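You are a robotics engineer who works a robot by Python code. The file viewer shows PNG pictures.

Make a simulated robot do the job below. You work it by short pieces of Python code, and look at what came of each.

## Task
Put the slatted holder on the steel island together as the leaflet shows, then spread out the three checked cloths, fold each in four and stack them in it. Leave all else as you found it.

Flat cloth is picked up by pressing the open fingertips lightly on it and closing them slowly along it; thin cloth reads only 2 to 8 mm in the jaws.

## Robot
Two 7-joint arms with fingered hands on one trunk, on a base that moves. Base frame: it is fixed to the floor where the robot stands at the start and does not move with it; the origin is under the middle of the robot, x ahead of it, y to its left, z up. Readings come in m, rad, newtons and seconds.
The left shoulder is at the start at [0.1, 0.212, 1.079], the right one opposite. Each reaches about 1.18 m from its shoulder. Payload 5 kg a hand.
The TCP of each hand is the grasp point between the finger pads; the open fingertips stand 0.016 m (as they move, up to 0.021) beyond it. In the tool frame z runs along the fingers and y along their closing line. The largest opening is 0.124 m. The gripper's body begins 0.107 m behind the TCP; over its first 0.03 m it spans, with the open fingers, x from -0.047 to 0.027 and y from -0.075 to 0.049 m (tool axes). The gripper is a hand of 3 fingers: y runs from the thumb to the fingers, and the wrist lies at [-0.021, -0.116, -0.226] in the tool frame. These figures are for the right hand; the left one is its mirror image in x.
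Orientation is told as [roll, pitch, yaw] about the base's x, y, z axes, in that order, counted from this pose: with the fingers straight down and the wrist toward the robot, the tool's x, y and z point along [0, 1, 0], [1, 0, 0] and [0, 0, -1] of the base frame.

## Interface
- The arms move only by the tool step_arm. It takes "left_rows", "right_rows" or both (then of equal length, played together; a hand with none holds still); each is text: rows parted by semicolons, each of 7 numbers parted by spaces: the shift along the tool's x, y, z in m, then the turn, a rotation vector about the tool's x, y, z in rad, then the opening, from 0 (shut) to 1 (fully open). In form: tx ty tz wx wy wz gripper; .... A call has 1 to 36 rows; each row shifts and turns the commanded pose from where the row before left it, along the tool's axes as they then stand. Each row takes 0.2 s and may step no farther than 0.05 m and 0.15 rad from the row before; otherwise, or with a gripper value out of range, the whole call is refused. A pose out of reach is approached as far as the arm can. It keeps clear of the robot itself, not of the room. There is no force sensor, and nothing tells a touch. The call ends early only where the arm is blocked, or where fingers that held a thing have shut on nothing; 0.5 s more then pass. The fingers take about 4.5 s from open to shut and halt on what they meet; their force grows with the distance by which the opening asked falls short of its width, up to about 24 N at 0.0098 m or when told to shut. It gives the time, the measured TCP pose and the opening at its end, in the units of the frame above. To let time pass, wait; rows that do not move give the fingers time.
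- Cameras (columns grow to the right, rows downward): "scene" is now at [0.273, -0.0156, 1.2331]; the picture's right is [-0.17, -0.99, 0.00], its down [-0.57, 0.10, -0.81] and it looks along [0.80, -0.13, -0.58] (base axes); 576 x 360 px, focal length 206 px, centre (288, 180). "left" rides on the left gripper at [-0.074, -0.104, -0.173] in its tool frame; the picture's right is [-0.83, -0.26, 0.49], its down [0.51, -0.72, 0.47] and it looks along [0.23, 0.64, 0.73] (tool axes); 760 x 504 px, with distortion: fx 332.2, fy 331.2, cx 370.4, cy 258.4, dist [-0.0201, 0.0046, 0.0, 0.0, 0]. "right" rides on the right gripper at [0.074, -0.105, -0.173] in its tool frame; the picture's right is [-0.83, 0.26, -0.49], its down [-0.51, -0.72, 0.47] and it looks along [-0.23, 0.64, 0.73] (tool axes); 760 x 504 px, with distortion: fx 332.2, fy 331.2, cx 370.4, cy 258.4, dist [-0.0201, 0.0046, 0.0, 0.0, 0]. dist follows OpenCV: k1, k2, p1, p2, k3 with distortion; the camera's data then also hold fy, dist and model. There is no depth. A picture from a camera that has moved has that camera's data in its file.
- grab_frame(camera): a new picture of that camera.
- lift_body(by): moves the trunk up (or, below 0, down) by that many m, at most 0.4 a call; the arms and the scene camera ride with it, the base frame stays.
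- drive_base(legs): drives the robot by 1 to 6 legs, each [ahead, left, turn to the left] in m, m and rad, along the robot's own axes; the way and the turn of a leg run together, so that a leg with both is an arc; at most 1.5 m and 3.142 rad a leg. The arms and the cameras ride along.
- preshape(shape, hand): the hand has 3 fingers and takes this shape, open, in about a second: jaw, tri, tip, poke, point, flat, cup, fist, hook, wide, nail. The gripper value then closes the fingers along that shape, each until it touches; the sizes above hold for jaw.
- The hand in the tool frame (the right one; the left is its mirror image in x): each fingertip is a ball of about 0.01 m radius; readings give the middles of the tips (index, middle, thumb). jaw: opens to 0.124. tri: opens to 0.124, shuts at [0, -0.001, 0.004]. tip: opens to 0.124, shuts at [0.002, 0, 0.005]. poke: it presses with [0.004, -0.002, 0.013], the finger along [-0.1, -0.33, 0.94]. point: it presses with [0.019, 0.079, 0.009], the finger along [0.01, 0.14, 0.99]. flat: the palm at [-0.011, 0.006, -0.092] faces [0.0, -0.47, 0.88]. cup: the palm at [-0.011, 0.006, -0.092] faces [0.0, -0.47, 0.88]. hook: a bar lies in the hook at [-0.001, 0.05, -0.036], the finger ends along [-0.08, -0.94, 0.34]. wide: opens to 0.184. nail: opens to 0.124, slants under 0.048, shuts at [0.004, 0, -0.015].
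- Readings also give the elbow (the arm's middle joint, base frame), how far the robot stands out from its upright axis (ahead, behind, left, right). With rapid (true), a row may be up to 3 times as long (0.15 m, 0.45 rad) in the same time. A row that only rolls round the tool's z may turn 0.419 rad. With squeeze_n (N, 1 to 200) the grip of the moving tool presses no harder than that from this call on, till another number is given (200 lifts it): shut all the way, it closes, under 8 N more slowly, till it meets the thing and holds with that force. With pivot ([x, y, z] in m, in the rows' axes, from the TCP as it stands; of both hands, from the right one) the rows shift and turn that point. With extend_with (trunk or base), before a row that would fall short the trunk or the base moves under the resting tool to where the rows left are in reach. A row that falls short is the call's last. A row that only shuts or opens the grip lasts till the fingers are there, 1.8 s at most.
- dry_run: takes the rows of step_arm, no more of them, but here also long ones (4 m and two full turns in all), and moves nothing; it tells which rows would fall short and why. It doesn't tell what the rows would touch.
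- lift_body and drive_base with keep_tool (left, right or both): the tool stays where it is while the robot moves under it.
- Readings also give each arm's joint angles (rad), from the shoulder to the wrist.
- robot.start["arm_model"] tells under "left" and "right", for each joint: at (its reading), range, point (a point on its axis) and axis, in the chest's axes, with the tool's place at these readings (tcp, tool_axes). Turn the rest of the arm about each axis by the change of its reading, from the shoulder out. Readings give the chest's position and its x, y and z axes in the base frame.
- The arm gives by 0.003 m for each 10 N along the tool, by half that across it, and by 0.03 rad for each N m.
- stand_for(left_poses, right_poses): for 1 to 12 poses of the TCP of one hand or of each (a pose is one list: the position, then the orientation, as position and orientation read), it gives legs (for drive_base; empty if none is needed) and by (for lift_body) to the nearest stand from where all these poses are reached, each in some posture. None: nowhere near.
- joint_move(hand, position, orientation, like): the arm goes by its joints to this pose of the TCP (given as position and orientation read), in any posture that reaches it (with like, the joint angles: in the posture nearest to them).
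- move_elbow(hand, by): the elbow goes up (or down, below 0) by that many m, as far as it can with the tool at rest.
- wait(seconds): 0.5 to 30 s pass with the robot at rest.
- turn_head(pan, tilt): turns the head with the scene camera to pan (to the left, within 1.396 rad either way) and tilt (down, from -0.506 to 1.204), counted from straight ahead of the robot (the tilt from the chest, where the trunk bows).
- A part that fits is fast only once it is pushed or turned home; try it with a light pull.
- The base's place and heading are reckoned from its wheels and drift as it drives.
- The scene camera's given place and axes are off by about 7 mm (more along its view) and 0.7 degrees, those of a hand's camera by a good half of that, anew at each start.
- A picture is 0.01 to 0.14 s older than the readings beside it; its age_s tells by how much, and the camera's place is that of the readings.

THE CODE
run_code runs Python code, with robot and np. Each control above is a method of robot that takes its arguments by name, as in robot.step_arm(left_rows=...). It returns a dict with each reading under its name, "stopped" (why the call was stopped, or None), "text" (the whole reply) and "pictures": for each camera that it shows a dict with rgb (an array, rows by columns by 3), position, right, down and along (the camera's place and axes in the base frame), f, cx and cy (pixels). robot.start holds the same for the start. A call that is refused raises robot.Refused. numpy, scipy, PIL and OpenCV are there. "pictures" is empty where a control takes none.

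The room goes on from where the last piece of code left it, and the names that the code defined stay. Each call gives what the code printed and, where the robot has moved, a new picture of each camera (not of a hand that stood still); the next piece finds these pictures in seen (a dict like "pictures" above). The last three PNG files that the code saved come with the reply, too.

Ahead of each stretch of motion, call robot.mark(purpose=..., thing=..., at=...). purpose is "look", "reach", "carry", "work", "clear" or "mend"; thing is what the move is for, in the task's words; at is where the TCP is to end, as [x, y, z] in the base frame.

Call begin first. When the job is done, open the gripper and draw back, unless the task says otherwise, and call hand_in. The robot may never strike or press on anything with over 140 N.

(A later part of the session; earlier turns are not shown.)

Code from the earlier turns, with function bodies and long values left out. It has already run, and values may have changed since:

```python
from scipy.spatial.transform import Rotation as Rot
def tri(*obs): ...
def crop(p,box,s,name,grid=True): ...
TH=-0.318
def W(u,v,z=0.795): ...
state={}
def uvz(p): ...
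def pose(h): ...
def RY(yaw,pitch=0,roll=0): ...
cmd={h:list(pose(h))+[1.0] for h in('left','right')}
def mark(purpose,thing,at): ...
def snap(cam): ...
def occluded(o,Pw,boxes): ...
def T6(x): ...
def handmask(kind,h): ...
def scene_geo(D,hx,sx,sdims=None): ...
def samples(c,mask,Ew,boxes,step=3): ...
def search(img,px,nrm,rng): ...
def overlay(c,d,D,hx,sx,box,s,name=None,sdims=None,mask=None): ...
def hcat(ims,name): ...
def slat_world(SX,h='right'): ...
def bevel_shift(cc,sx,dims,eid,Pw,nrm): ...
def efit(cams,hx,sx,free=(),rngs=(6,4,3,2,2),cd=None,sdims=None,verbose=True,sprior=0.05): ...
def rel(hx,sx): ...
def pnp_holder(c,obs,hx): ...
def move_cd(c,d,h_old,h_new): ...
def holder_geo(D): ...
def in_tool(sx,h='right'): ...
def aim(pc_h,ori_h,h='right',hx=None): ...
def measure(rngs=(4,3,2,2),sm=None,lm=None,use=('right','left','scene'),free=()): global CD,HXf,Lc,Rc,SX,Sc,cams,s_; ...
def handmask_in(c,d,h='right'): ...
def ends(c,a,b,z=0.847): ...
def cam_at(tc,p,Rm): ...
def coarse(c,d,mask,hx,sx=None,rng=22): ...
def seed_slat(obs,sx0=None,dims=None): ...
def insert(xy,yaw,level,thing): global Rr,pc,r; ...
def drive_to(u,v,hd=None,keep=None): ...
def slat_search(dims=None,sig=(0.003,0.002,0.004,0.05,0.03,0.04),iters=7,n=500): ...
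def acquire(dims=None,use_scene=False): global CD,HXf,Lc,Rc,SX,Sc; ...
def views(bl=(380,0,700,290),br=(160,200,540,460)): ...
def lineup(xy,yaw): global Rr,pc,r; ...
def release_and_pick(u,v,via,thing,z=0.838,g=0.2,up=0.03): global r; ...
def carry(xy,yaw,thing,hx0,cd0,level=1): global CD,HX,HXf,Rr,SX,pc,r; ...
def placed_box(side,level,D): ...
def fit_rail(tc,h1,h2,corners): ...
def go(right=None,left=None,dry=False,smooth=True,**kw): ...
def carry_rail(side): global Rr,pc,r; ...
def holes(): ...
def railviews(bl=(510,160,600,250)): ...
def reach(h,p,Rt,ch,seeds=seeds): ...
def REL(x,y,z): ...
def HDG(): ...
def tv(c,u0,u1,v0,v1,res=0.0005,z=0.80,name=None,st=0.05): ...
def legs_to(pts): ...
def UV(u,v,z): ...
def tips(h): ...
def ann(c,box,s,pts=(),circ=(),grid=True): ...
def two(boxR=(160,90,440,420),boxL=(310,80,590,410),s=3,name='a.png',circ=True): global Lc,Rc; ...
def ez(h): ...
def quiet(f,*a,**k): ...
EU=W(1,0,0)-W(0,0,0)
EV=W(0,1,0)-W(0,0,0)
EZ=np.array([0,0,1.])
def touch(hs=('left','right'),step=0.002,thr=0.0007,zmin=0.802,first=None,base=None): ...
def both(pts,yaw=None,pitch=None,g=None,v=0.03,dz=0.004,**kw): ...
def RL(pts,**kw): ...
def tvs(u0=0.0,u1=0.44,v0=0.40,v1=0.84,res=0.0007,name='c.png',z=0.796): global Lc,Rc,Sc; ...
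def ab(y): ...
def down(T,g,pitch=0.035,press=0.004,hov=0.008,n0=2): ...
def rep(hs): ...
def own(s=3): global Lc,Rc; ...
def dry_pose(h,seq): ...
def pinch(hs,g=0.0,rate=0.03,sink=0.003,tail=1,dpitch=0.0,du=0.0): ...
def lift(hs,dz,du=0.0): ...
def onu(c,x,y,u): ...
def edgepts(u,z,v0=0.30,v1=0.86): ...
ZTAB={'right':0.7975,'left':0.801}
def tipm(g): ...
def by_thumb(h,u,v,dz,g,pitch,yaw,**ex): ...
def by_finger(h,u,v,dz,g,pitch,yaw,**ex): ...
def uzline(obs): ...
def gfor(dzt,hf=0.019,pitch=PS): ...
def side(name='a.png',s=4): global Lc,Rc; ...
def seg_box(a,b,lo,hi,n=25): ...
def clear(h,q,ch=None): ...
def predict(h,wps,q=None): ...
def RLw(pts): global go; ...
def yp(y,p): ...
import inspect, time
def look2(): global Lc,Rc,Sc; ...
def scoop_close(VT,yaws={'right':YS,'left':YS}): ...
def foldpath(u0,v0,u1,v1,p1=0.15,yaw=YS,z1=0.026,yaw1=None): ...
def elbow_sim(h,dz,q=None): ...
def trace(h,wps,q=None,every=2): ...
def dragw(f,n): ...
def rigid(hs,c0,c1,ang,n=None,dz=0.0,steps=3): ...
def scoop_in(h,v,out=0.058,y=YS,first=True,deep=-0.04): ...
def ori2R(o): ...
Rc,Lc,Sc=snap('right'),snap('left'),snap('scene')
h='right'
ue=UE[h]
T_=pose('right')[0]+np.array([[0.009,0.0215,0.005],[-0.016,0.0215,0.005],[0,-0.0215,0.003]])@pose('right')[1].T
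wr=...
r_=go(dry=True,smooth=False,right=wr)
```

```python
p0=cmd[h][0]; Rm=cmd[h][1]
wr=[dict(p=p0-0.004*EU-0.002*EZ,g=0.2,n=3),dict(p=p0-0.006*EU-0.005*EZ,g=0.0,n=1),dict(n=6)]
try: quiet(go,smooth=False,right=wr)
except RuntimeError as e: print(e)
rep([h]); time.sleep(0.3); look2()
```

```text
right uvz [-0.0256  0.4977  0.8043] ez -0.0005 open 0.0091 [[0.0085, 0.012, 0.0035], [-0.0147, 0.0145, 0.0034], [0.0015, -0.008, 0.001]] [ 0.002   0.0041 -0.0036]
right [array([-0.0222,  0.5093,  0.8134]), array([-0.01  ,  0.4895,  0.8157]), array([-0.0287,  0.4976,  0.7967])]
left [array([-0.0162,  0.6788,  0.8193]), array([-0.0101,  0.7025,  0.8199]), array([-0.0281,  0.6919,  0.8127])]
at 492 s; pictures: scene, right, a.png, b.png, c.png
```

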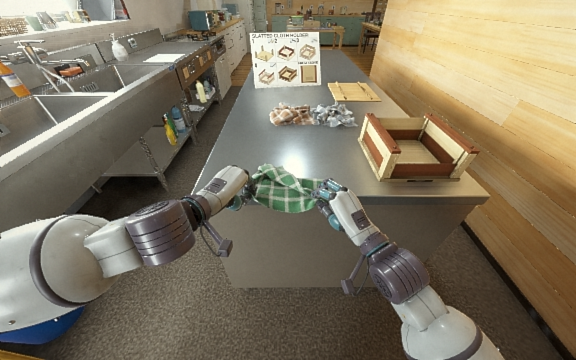

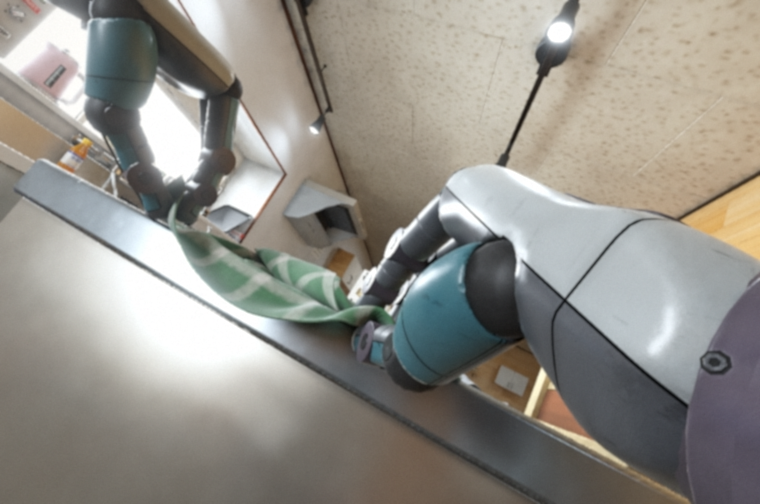

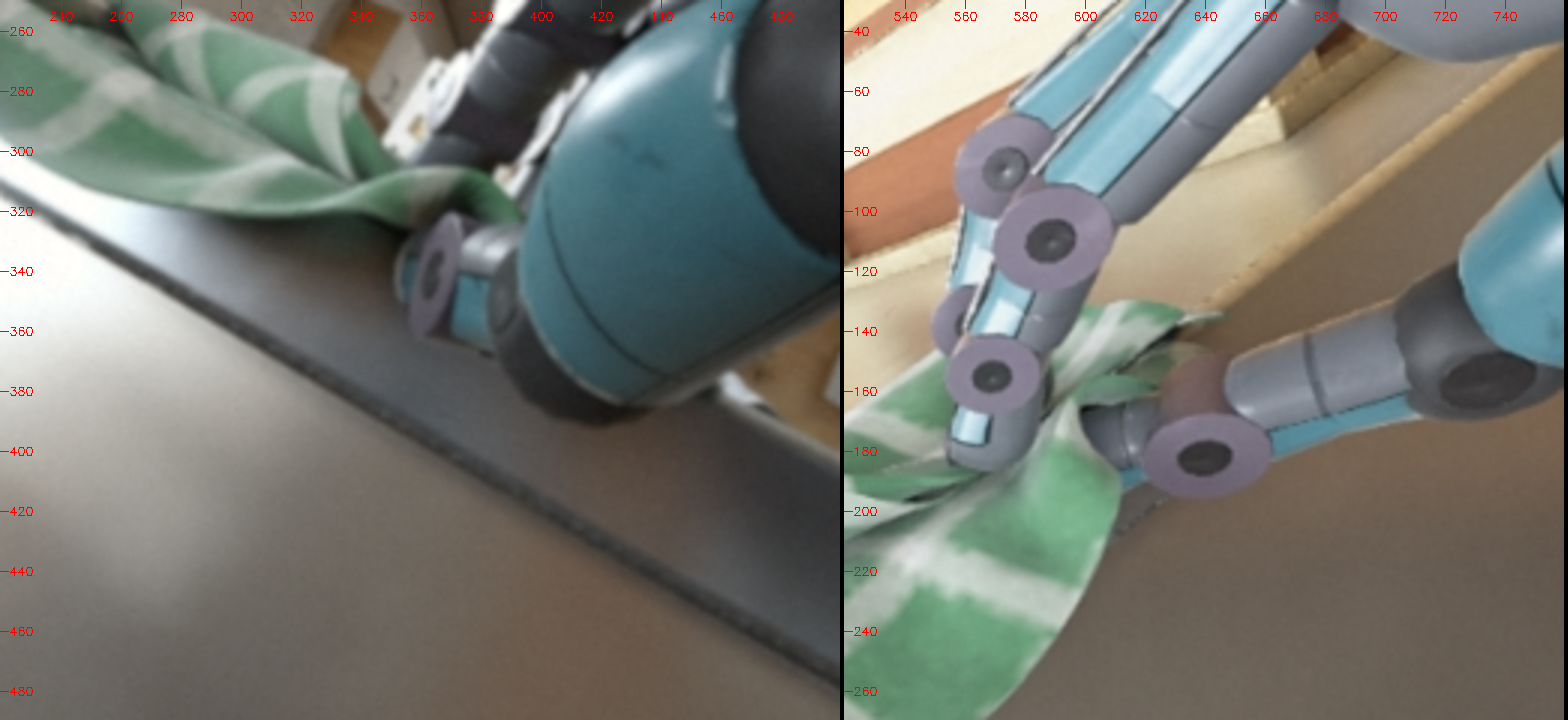

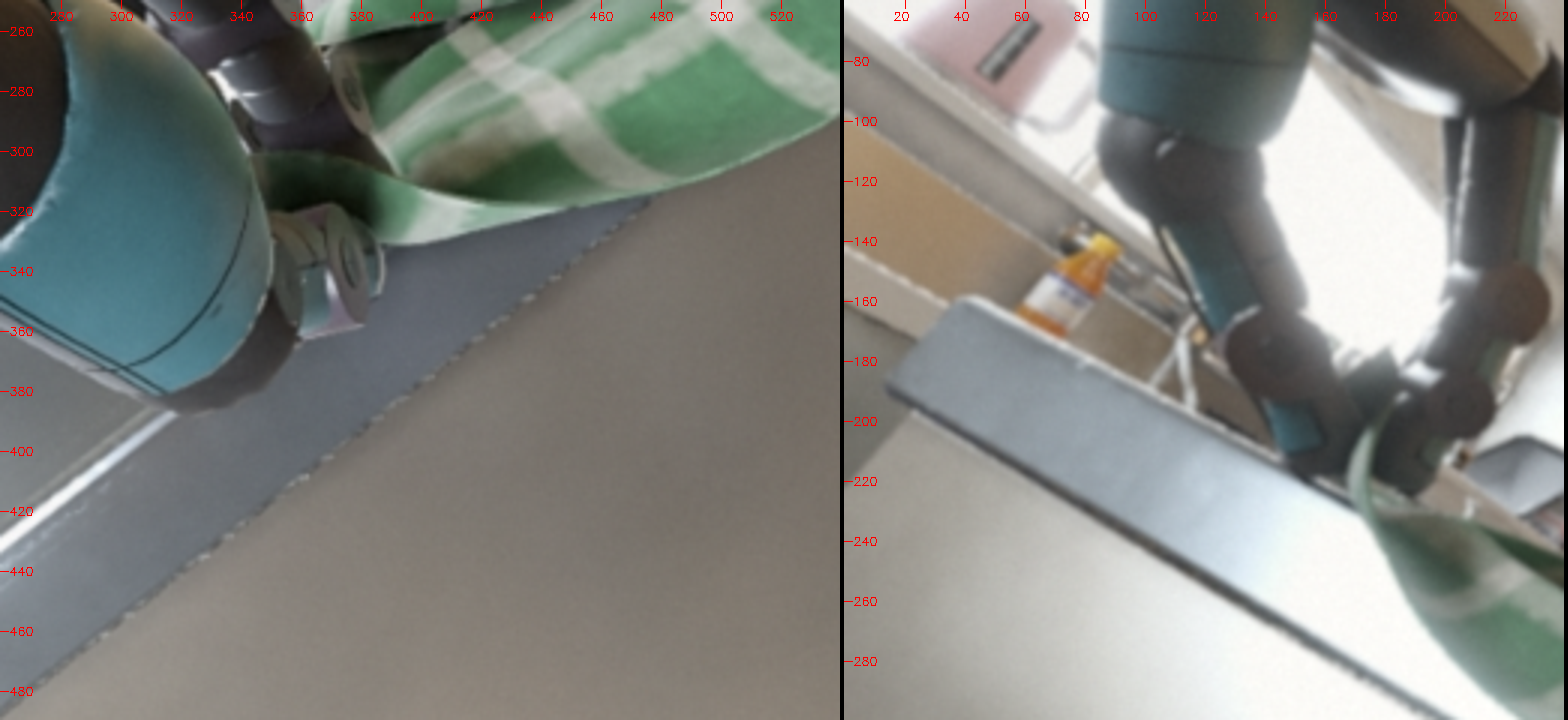

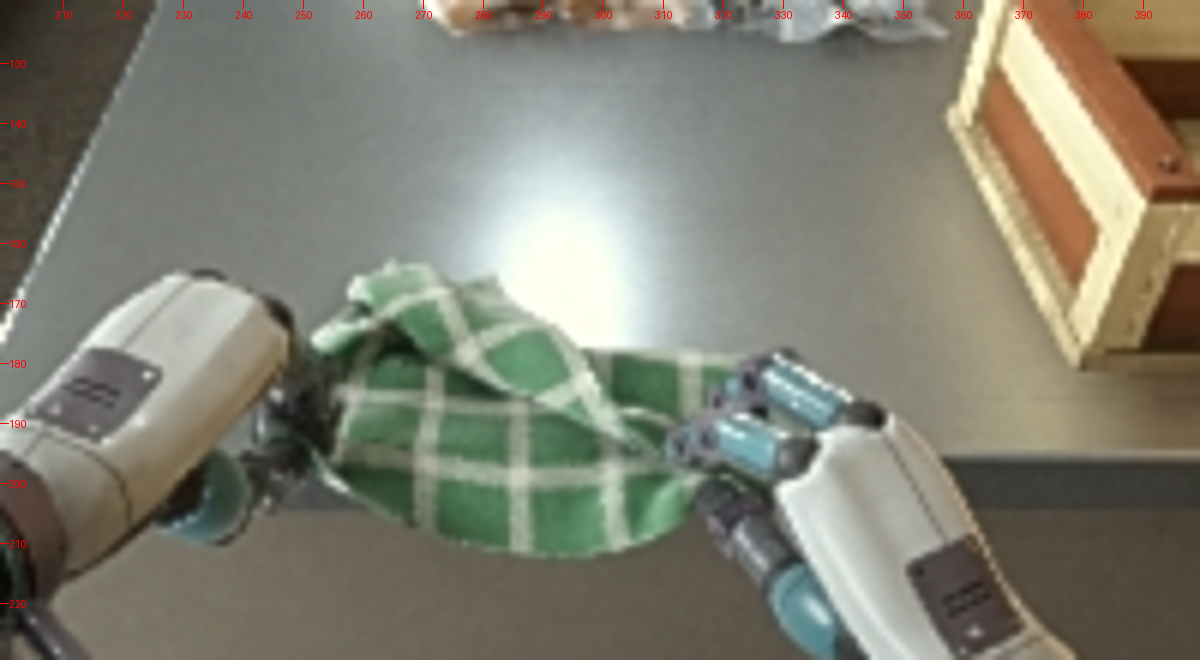

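```python
w={'right':[dict(p=cmd['right'][0]+0.012*EZ-0.002*EU,n=4),dict(p=W(-0.01,0.488,ZTAB['right']+0.06),R=RY(TH+0.48,-0.85),n=5),dict(p=W(0.03,0.486,ZTAB['right']+0.12),R=RY(TH+0.42,-0.55),n=5)],
   'left':[dict(p=cmd['left'][0]+0.003*EZ,n=4),dict(p=W(-0.01,0.688,ZTAB['left']+0.06),R=RY(TH-0.35,-0.55),n=5),dict(p=W(0.03,0.688,ZTAB['left']+0.12),R=RY(TH-0.35,-0.45),n=5)]}
r_=go(dry=True,**w)
if 'every row' in r_['text']:
    try: quiet(go,**w)
    except RuntimeError as e: print(e)
    rep(w); look2()
```

```text
14 every row is in reach
right uvz [0.0299 0.4837 0.917 ] ez -0.0005 open 0.0026 [[0.0078, 0.0113, 0.0045], [-0.0152, 0.0084, 0.0024], [0.0017, -0.0077, 0.0036]] [ 0.007   0.0022 -0.0068]
left uvz [0.0309 0.6902 0.9186] ez -0.0024 open 0.0047 [[-0.0088, 0.01, 0.0036], [0.0156, 0.0084, 0.002], [-0.0005, -0.0066, 0.0004]] [ 0.005   0.0063 -0.0027]
right [array([0.0376, 0.4958, 0.919 ]), array([0.0438, 0.4733, 0.9193]), array([0.0249, 0.4833, 0.9099])]
left [array([0.0378, 0.6783, 0.9196]), array([0.0441, 0.702 , 0.9205]), array([0.0253, 0.6916, 0.9154])]
at 496 s; pictures: scene, right, left, a.png, b.png, c.png
```

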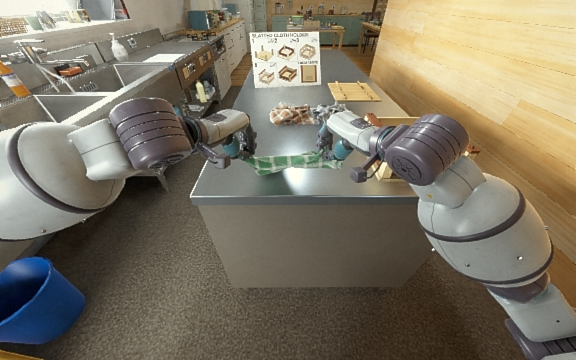

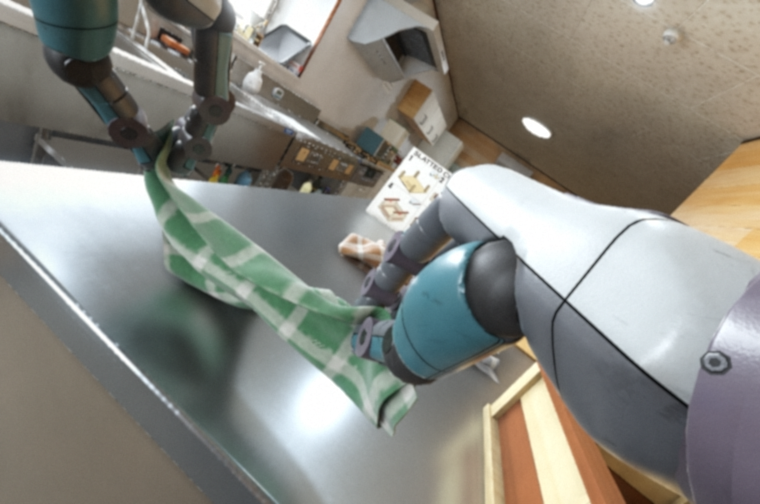

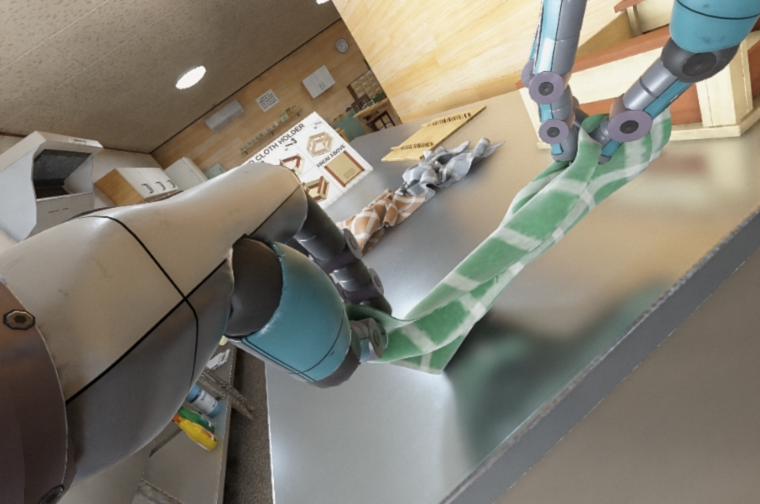

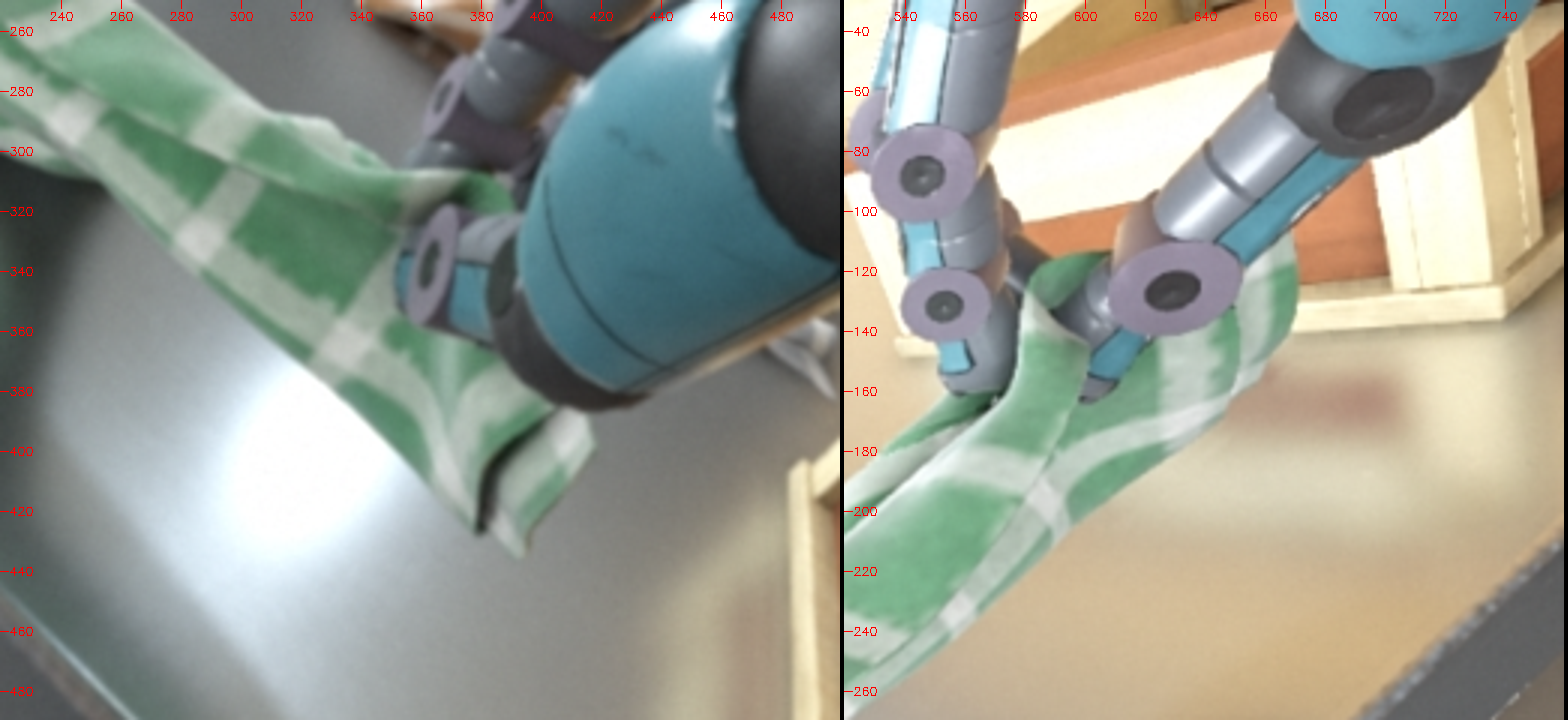

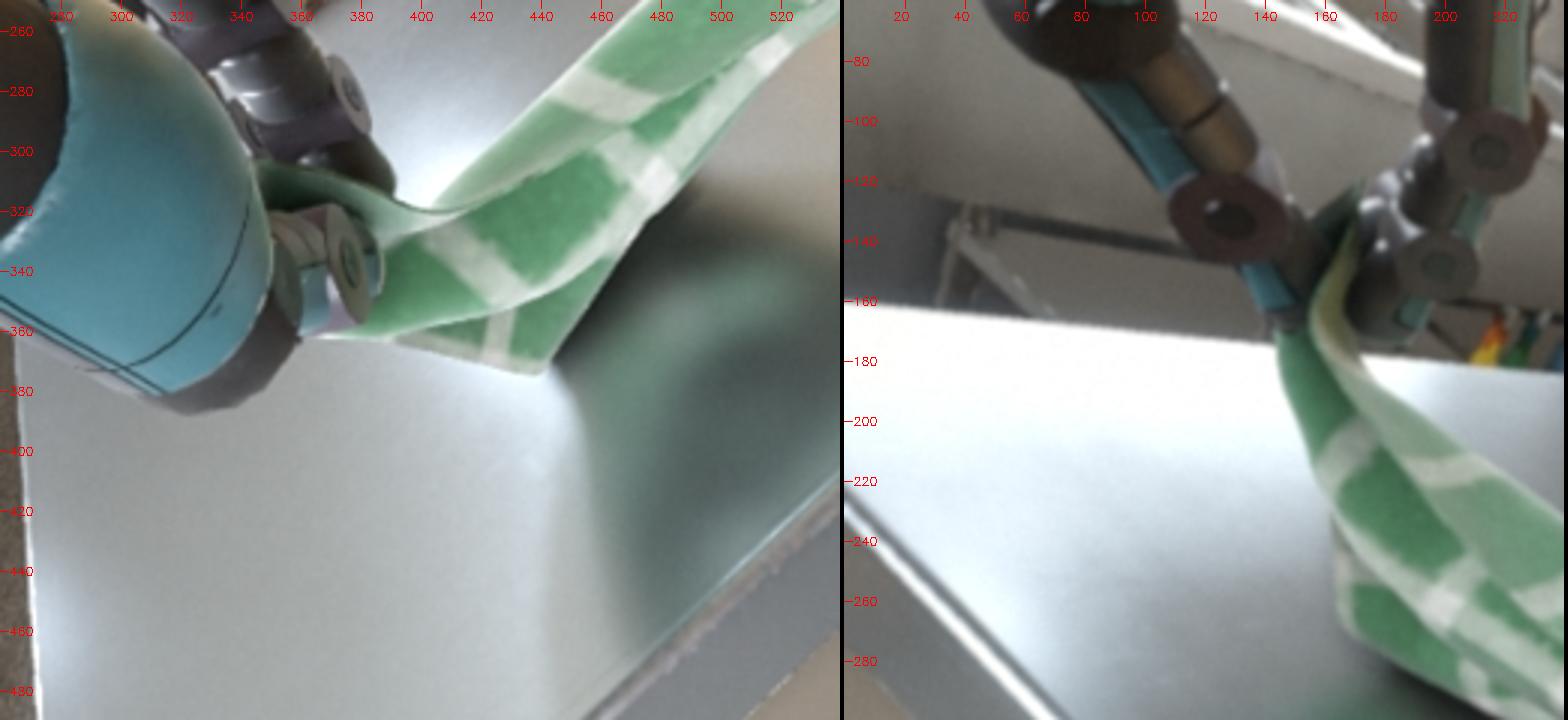

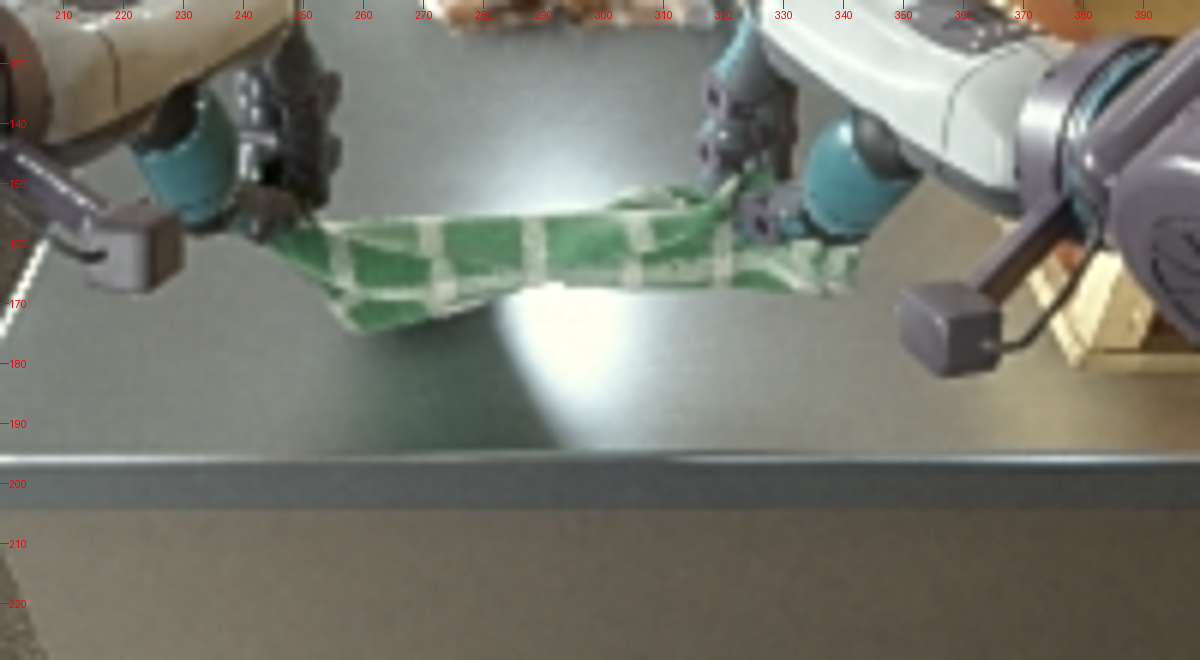

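```python
w={'right':[dict(g=0.14,n=1),dict(g=0.3,n=3),dict(p=W(-0.0,0.43,0.96),g=0.45,n=5),dict(p=W(0.0,0.41,0.99),R=RY(TH+0.35,-0.45),g=0.5,n=8)],
   'left':[dict(n=4),dict(p=W(0.07,0.66,1.06),n=5),dict(p=W(0.10,0.63,1.245),R=RY(TH-0.15,-0.55),n=8)]}
r_=go(dry=True,**w)
if 'every row' in r_['text']:
    mark('mend','green checked cloth',w['left'][-1]['p'])
    try: quiet(go,smooth=False,**w)
    except RuntimeError as e: print(e)
    rep(w); time.sleep(1.0); Rc,Lc,Sc=snap('right'),snap('left'),snap('scene'); crop(Sc,(180,0,400,200),5,'c.png')
```

```text
17 every row is in reach
right uvz [0.0003 0.4078 0.9901] ez 0.0001 open 0.0611 [[0.0097, 0.04, 0.0046], [-0.0157, 0.0402, 0.0047], [-0.0003, -0.042, 0.0042]] [ 0.001   0.0035 -0.0072]
left uvz [0.1011 0.6318 1.2435] ez -0.0015 open 0.0048 [[-0.0088, 0.01, 0.0036], [0.0156, 0.0084, 0.002], [-0.0005, -0.0066, 0.0004]] [ 0.      0.011  -0.0017]
at 504 s; pictures: scene, right, left, c.png
```

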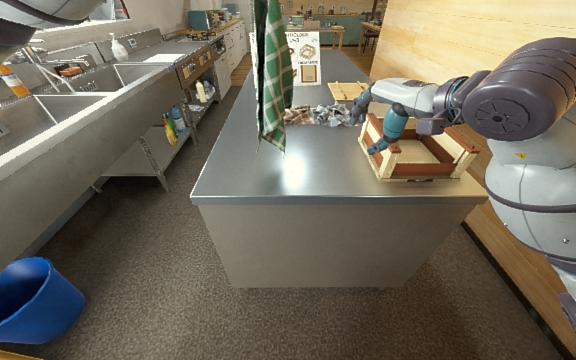

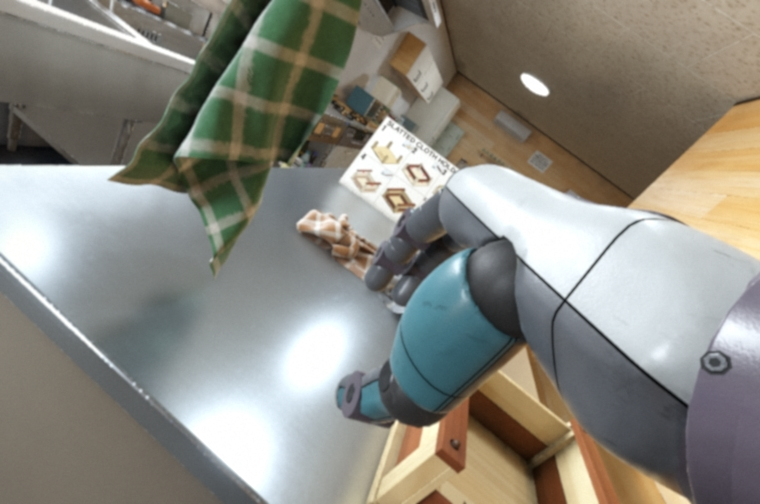

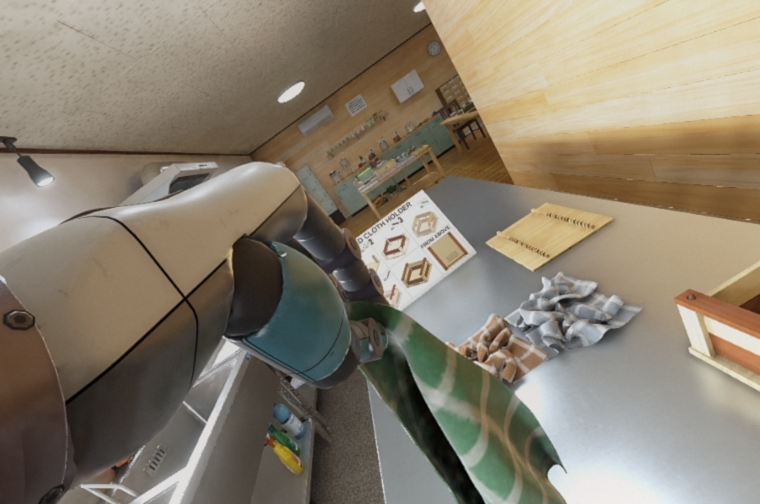

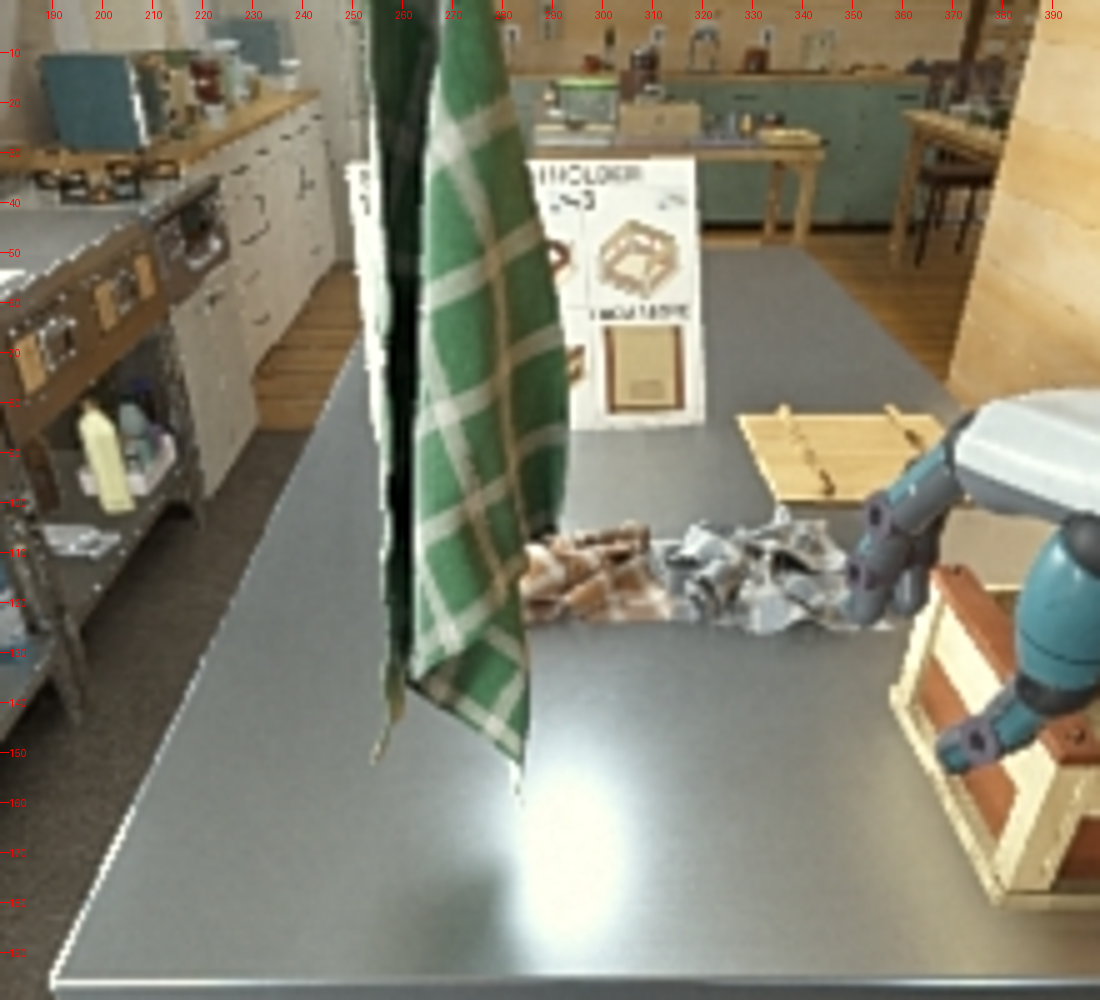

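```python
Rc,Lc,Sc=snap('right'),snap('left'),snap('scene')
hcat([ann(Rc,(90,0,380,290),3),ann(Lc,(340,280,600,504),4)[:870]],'a.png')
hcat([ann(Rc,(230,90,340,200),8),ann(Sc,(255,60,310,170),8)],'b.png')
```

```text
at 508 s; pictures: a.png, b.png
```

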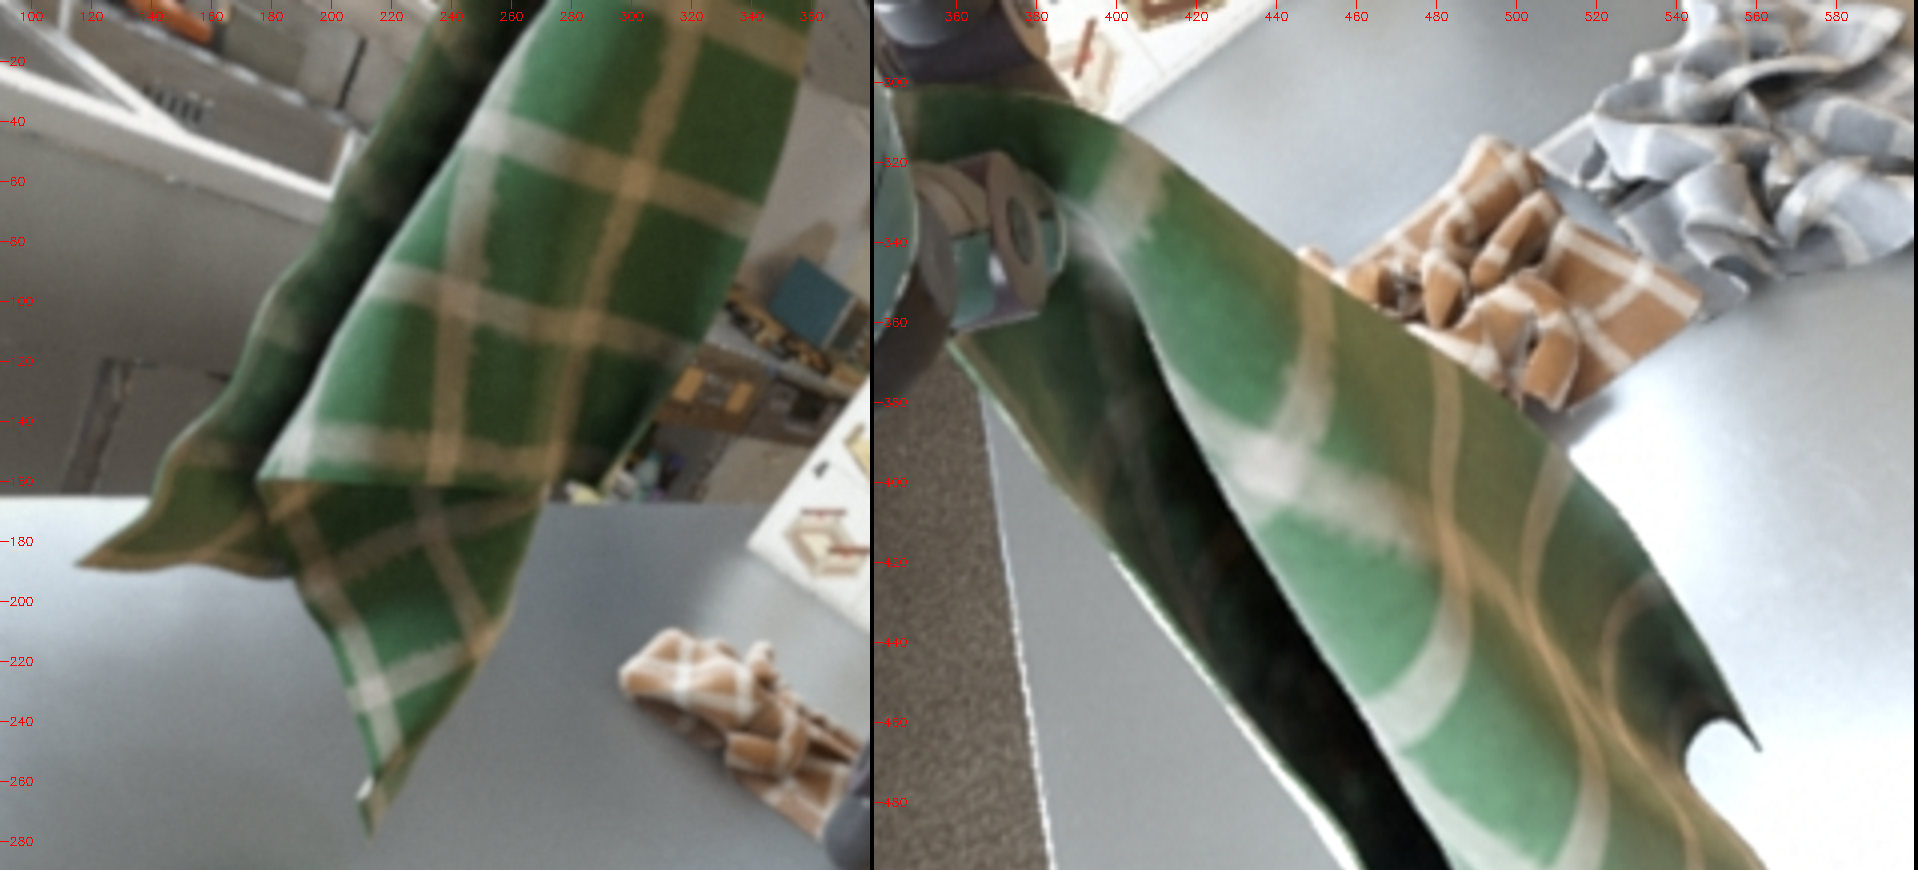

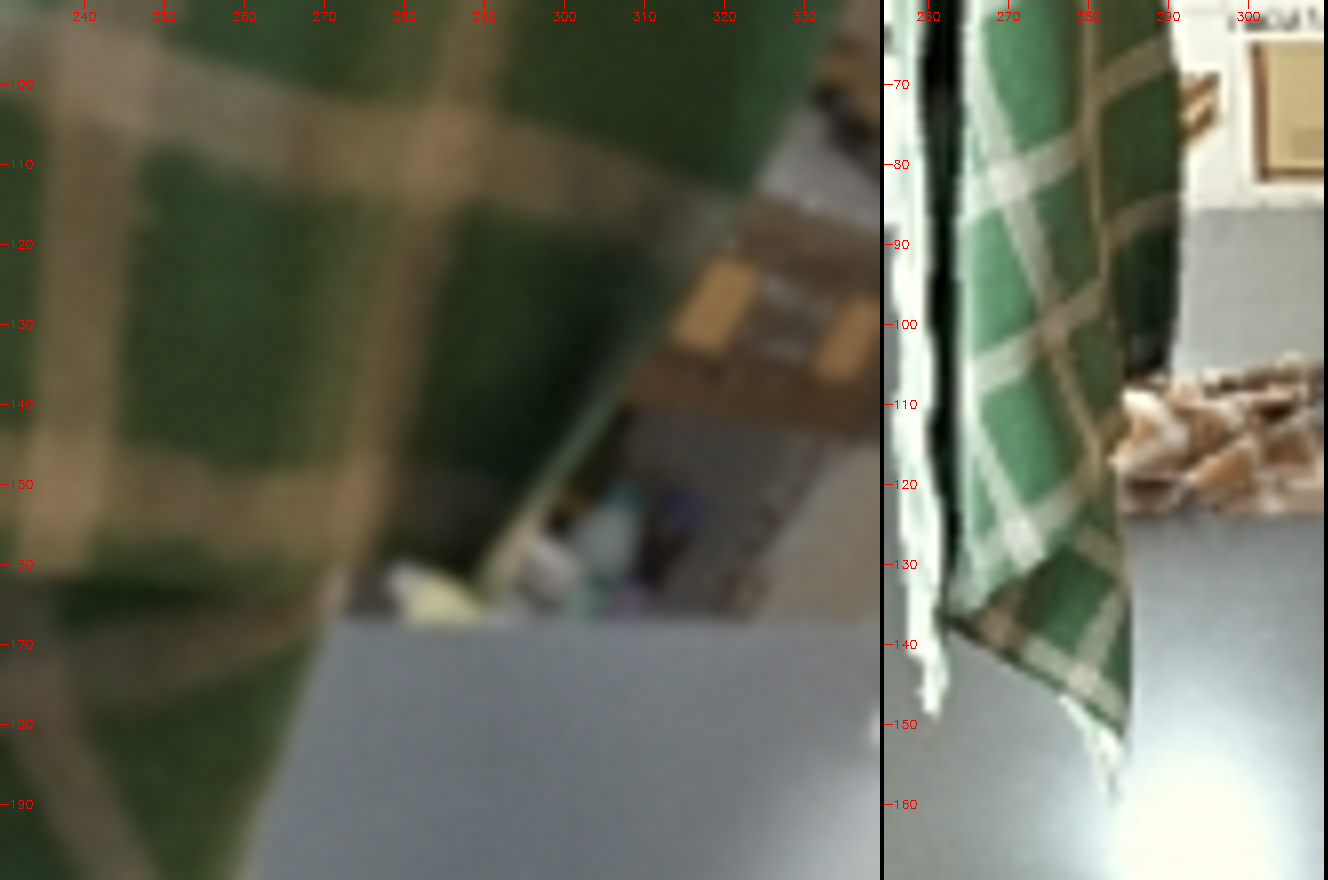

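```python
pts_=dict(corner=[(Rc,288,165),(Sc,290,106),(Lc,561,467)],s1c8=[(Rc,276,153),(Sc,281.5,116)],s1c7=[(Rc,238,151),(Sc,271.5,126)],s2c8=[(Rc,287,107),(Sc,281,97)],s2edge=[(Rc,321,116),(Sc,291,85)],s2c7=[(Rc,243,102),(Sc,275,100)],s3edge=[(Rc,343,72),(Sc,290,66)],low=[(Rc,213,279),(Sc,283,159)],A=[(Rc,115,188),(Sc,260.5,149)])
for k,o in pts_.items():
    P,e=tri(*o); print(k,uvz(P),e)
P,e=tri((Rc,288,165),(Lc,561,467)); print(uvz(P),e)
P,e=tri((Sc,290,106),(Lc,561,467)); print(uvz(P),e)
print(uvz(Rc['position']),uvz(Lc['position']),uvz(Sc['position']))
```

```text
corner [0.1294 0.5745 0.9991] [0.0053, 0.0062, 0.0031]
s1c8 [0.115  0.5913 0.9913] [0.0092, 0.0092]
s1c7 [0.098  0.6189 0.9722] [0.0107, 0.0107]
s2c8 [0.0991 0.5917 1.0426] [0.0043, 0.0043]
s2edge [0.1233 0.5683 1.0572] [0.002, 0.002]
s2c7 [0.068  0.6068 1.0377] [0.0041, 0.0041]
s3edge [0.1249 0.5712 1.1   ] [0.0019, 0.0019]
low [0.125  0.5901 0.8246] [0.0051, 0.0051]
A [0.0169 0.6435 0.9299] [0.0073, 0.0073]
[0.1335 0.5783 0.9932] [0.0013, 0.0013]
[0.1275 0.5737 1.0041] [0.0038, 0.0038]
[-0.1839  0.4169  1.1015] [-0.0878  0.5833  1.3365] [-0.4236  0.5757  1.2216]
at 508 s; pictures: none, as the robot has not moved
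```

```python
def Rside(yaw,roll,pitch=0.0):
    # standard pose, pitched, then rolled about the table's depth axis so that z points to the left, then yawed
    return Rot.from_rotvec([0,0,yaw]).as_matrix()@Rot.from_rotvec(roll*EU).as_matrix()@RY(TH,pitch)
Rm=Rside(0,1.57); print('x',Rm[:,0]@np.array([EU,EV,EZ]).T,'y',Rm[:,1]@np.array([EU,EV,EZ]).T,'z',Rm[:,2]@np.array([EU,EV,EZ]).T)
qr=np.array(state['right_joint angles']); print(qr)
for yw in (0,-0.3,-0.6):
  for rl in (1.57,1.2):
    wr=[dict(p=W(0.03,0.52,1.03),R=Rside(yw,rl),g=0.4),dict(p=W(0.04,0.61,1.03))]
    print(yw,rl); predict('right',wr); go(right=wr,dry=True)
```

```text
x [-0.      0.0008  1.    ] y [ 1. -0. -0.] z [-0.      1.     -0.0008]
[ 1.358  0.768 -0.328  2.354 -2.367  1.461 -2.595]
0 1.57
right pred clear holder/table [0.091 0.102] end elbow [-0.3485  0.3018  0.6696] q [ 1.1063  0.1412 -0.1427  2.0954 -2.1232  1.0664 -1.9501] e 0.0000
16 every row is in reach
0 1.2
right pred clear holder/table [0.122 0.113] end elbow [-0.2852  0.2502  0.728 ] q [ 1.2885  0.2581 -0.2428  2.1057 -2.2199  1.3303 -1.9073] e 0.0000
13 every row is in reach
-0.3 1.57
right pred clear holder/table [0.141 0.143] end elbow [-0.3835  0.3659  0.6459] q [ 1.019   0.0087 -0.1666  2.2417 -2.597   1.0775 -1.7726] e 0.0000
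16 every row is in reach
-0.3 1.2
right pred clear holder/table [0.169 0.137] end elbow [-0.2981  0.2898  0.7067] q [ 1.2402  0.177  -0.2883  2.2455 -2.6337  1.4228 -1.6895] e 0.0000
13 every row is in reach
-0.6 1.57
right pred clear holder/table [0.182 0.17 ] end elbow [-0.4473  0.5439  0.657 ] q [ 0.8933 -0.3814 -0.0463  2.2955 -2.8423  1.0825 -2.0724] e 0.0321
16 right hand would fall short: row 15, 16 (row 15: joint 2, 5 at its end (1 is at the shoulder); short by 0.024 m and 0.017 rad; another posture of the arm reaches the last pose; with extend_with the robot looks for a place from which the rows are in reach)
right fingertips at the last pose, as now bent (base frame): [[0.891, 0.334, 1.038], [0.891, 0.334, 1.013], [0.84, 0.398, 1.029]]
-0.6 1.2
right pred clear holder/table [0.169 0.159] end elbow [-0.2321  0.089   0.9241] q [ 1.7642  0.6755 -1.0467  2.3174 -2.8423  1.3926 -0.7156] e 0.0002
14 every row is in reach
at 508 s; pictures: scene
```

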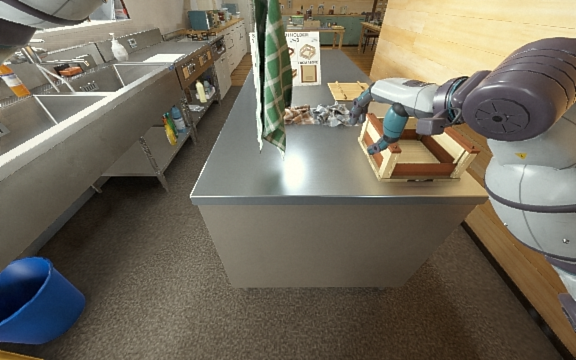

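```python
w={'left':[dict(p=W(0.07,0.64,1.265),R=Rot.from_rotvec([0,0,-0.8]).as_matrix()@cmd['left'][1],n=14)],
   'right':[dict(p=W(0.04,0.49,1.04),R=Rside(0,1.45),g=0.4,n=14)]}
r_=go(dry=True,**w)
if 'every row' in r_['text']:
    mark('mend','green checked cloth',w['right'][-1]['p'])
    try: quiet(go,**w)
    except RuntimeError as e: print(e)
    rep(w); time.sleep(2.0)
```

```text
14 every row is in reach
left uvz [0.0714 0.6401 1.264 ] ez -0.0010 open 0.0047 [[-0.0088, 0.01, 0.0036], [0.0156, 0.0084, 0.002], [-0.0005, -0.0066, 0.0004]] [-0.002   0.0035  0.0008]
right uvz [0.0397 0.4877 1.0396] ez -0.0004 open 0.0499 [[0.0084, 0.035, 0.0048], [-0.0149, 0.0349, 0.0032], [-0.0006, -0.035, 0.0035]] [ 0.0127 -0.005  -0.0036]
at 511 s; pictures: scene, right, left
```

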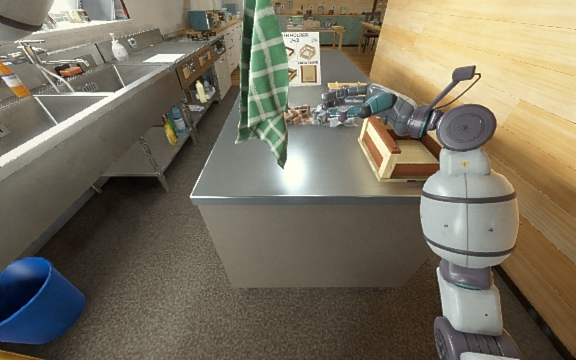

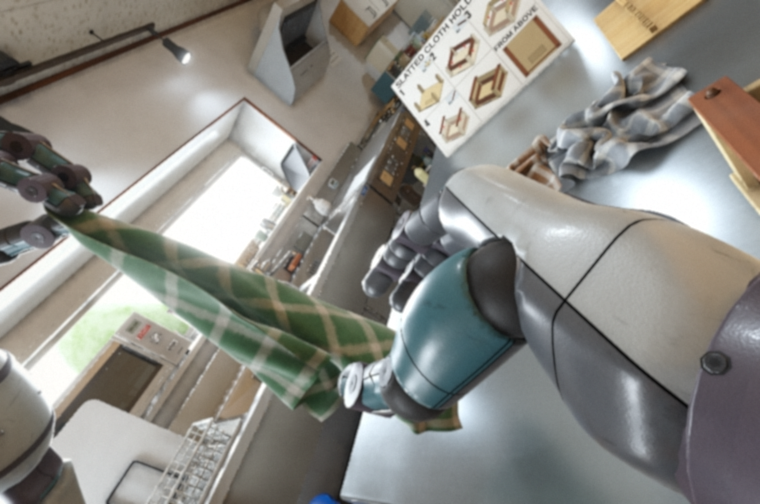

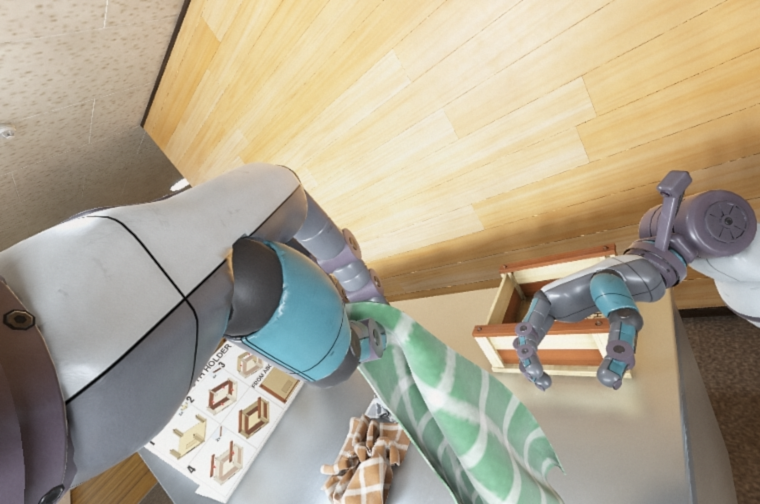

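```python
Rc,Lc,Sc=snap('right'),snap('left'),snap('scene')
hcat([Rc['rgb'],Lc['rgb']],'a.png'); crop(Sc,(220,20,360,170),6,'c.png')
```

```text
at 512 s; pictures: a.png, c.png
```

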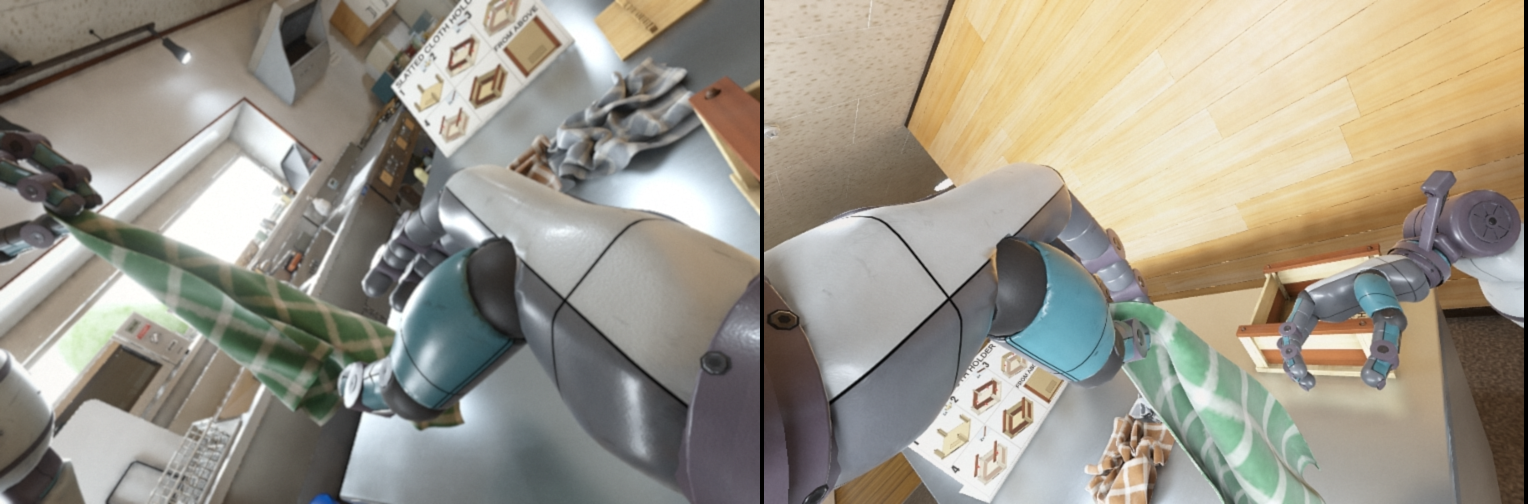

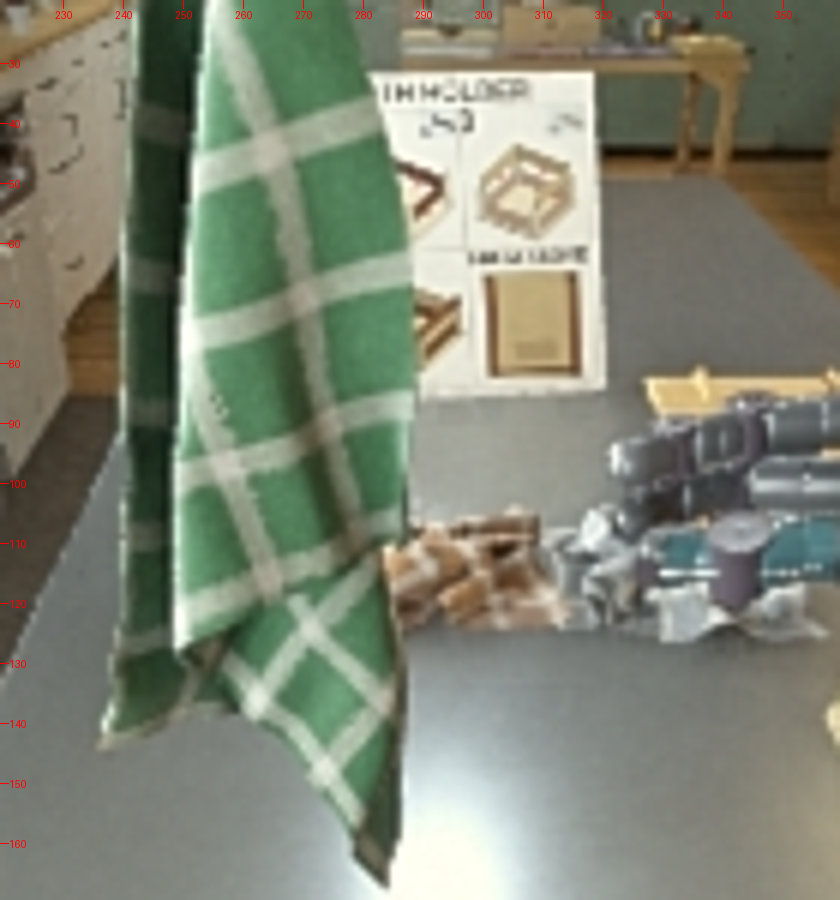

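```python
hcat([ann(Rc,(170,250,370,430),5),ann(Lc,(450,324,600,504),5)],'a.png')
```

```text
at 512 s; pictures: a.png
```

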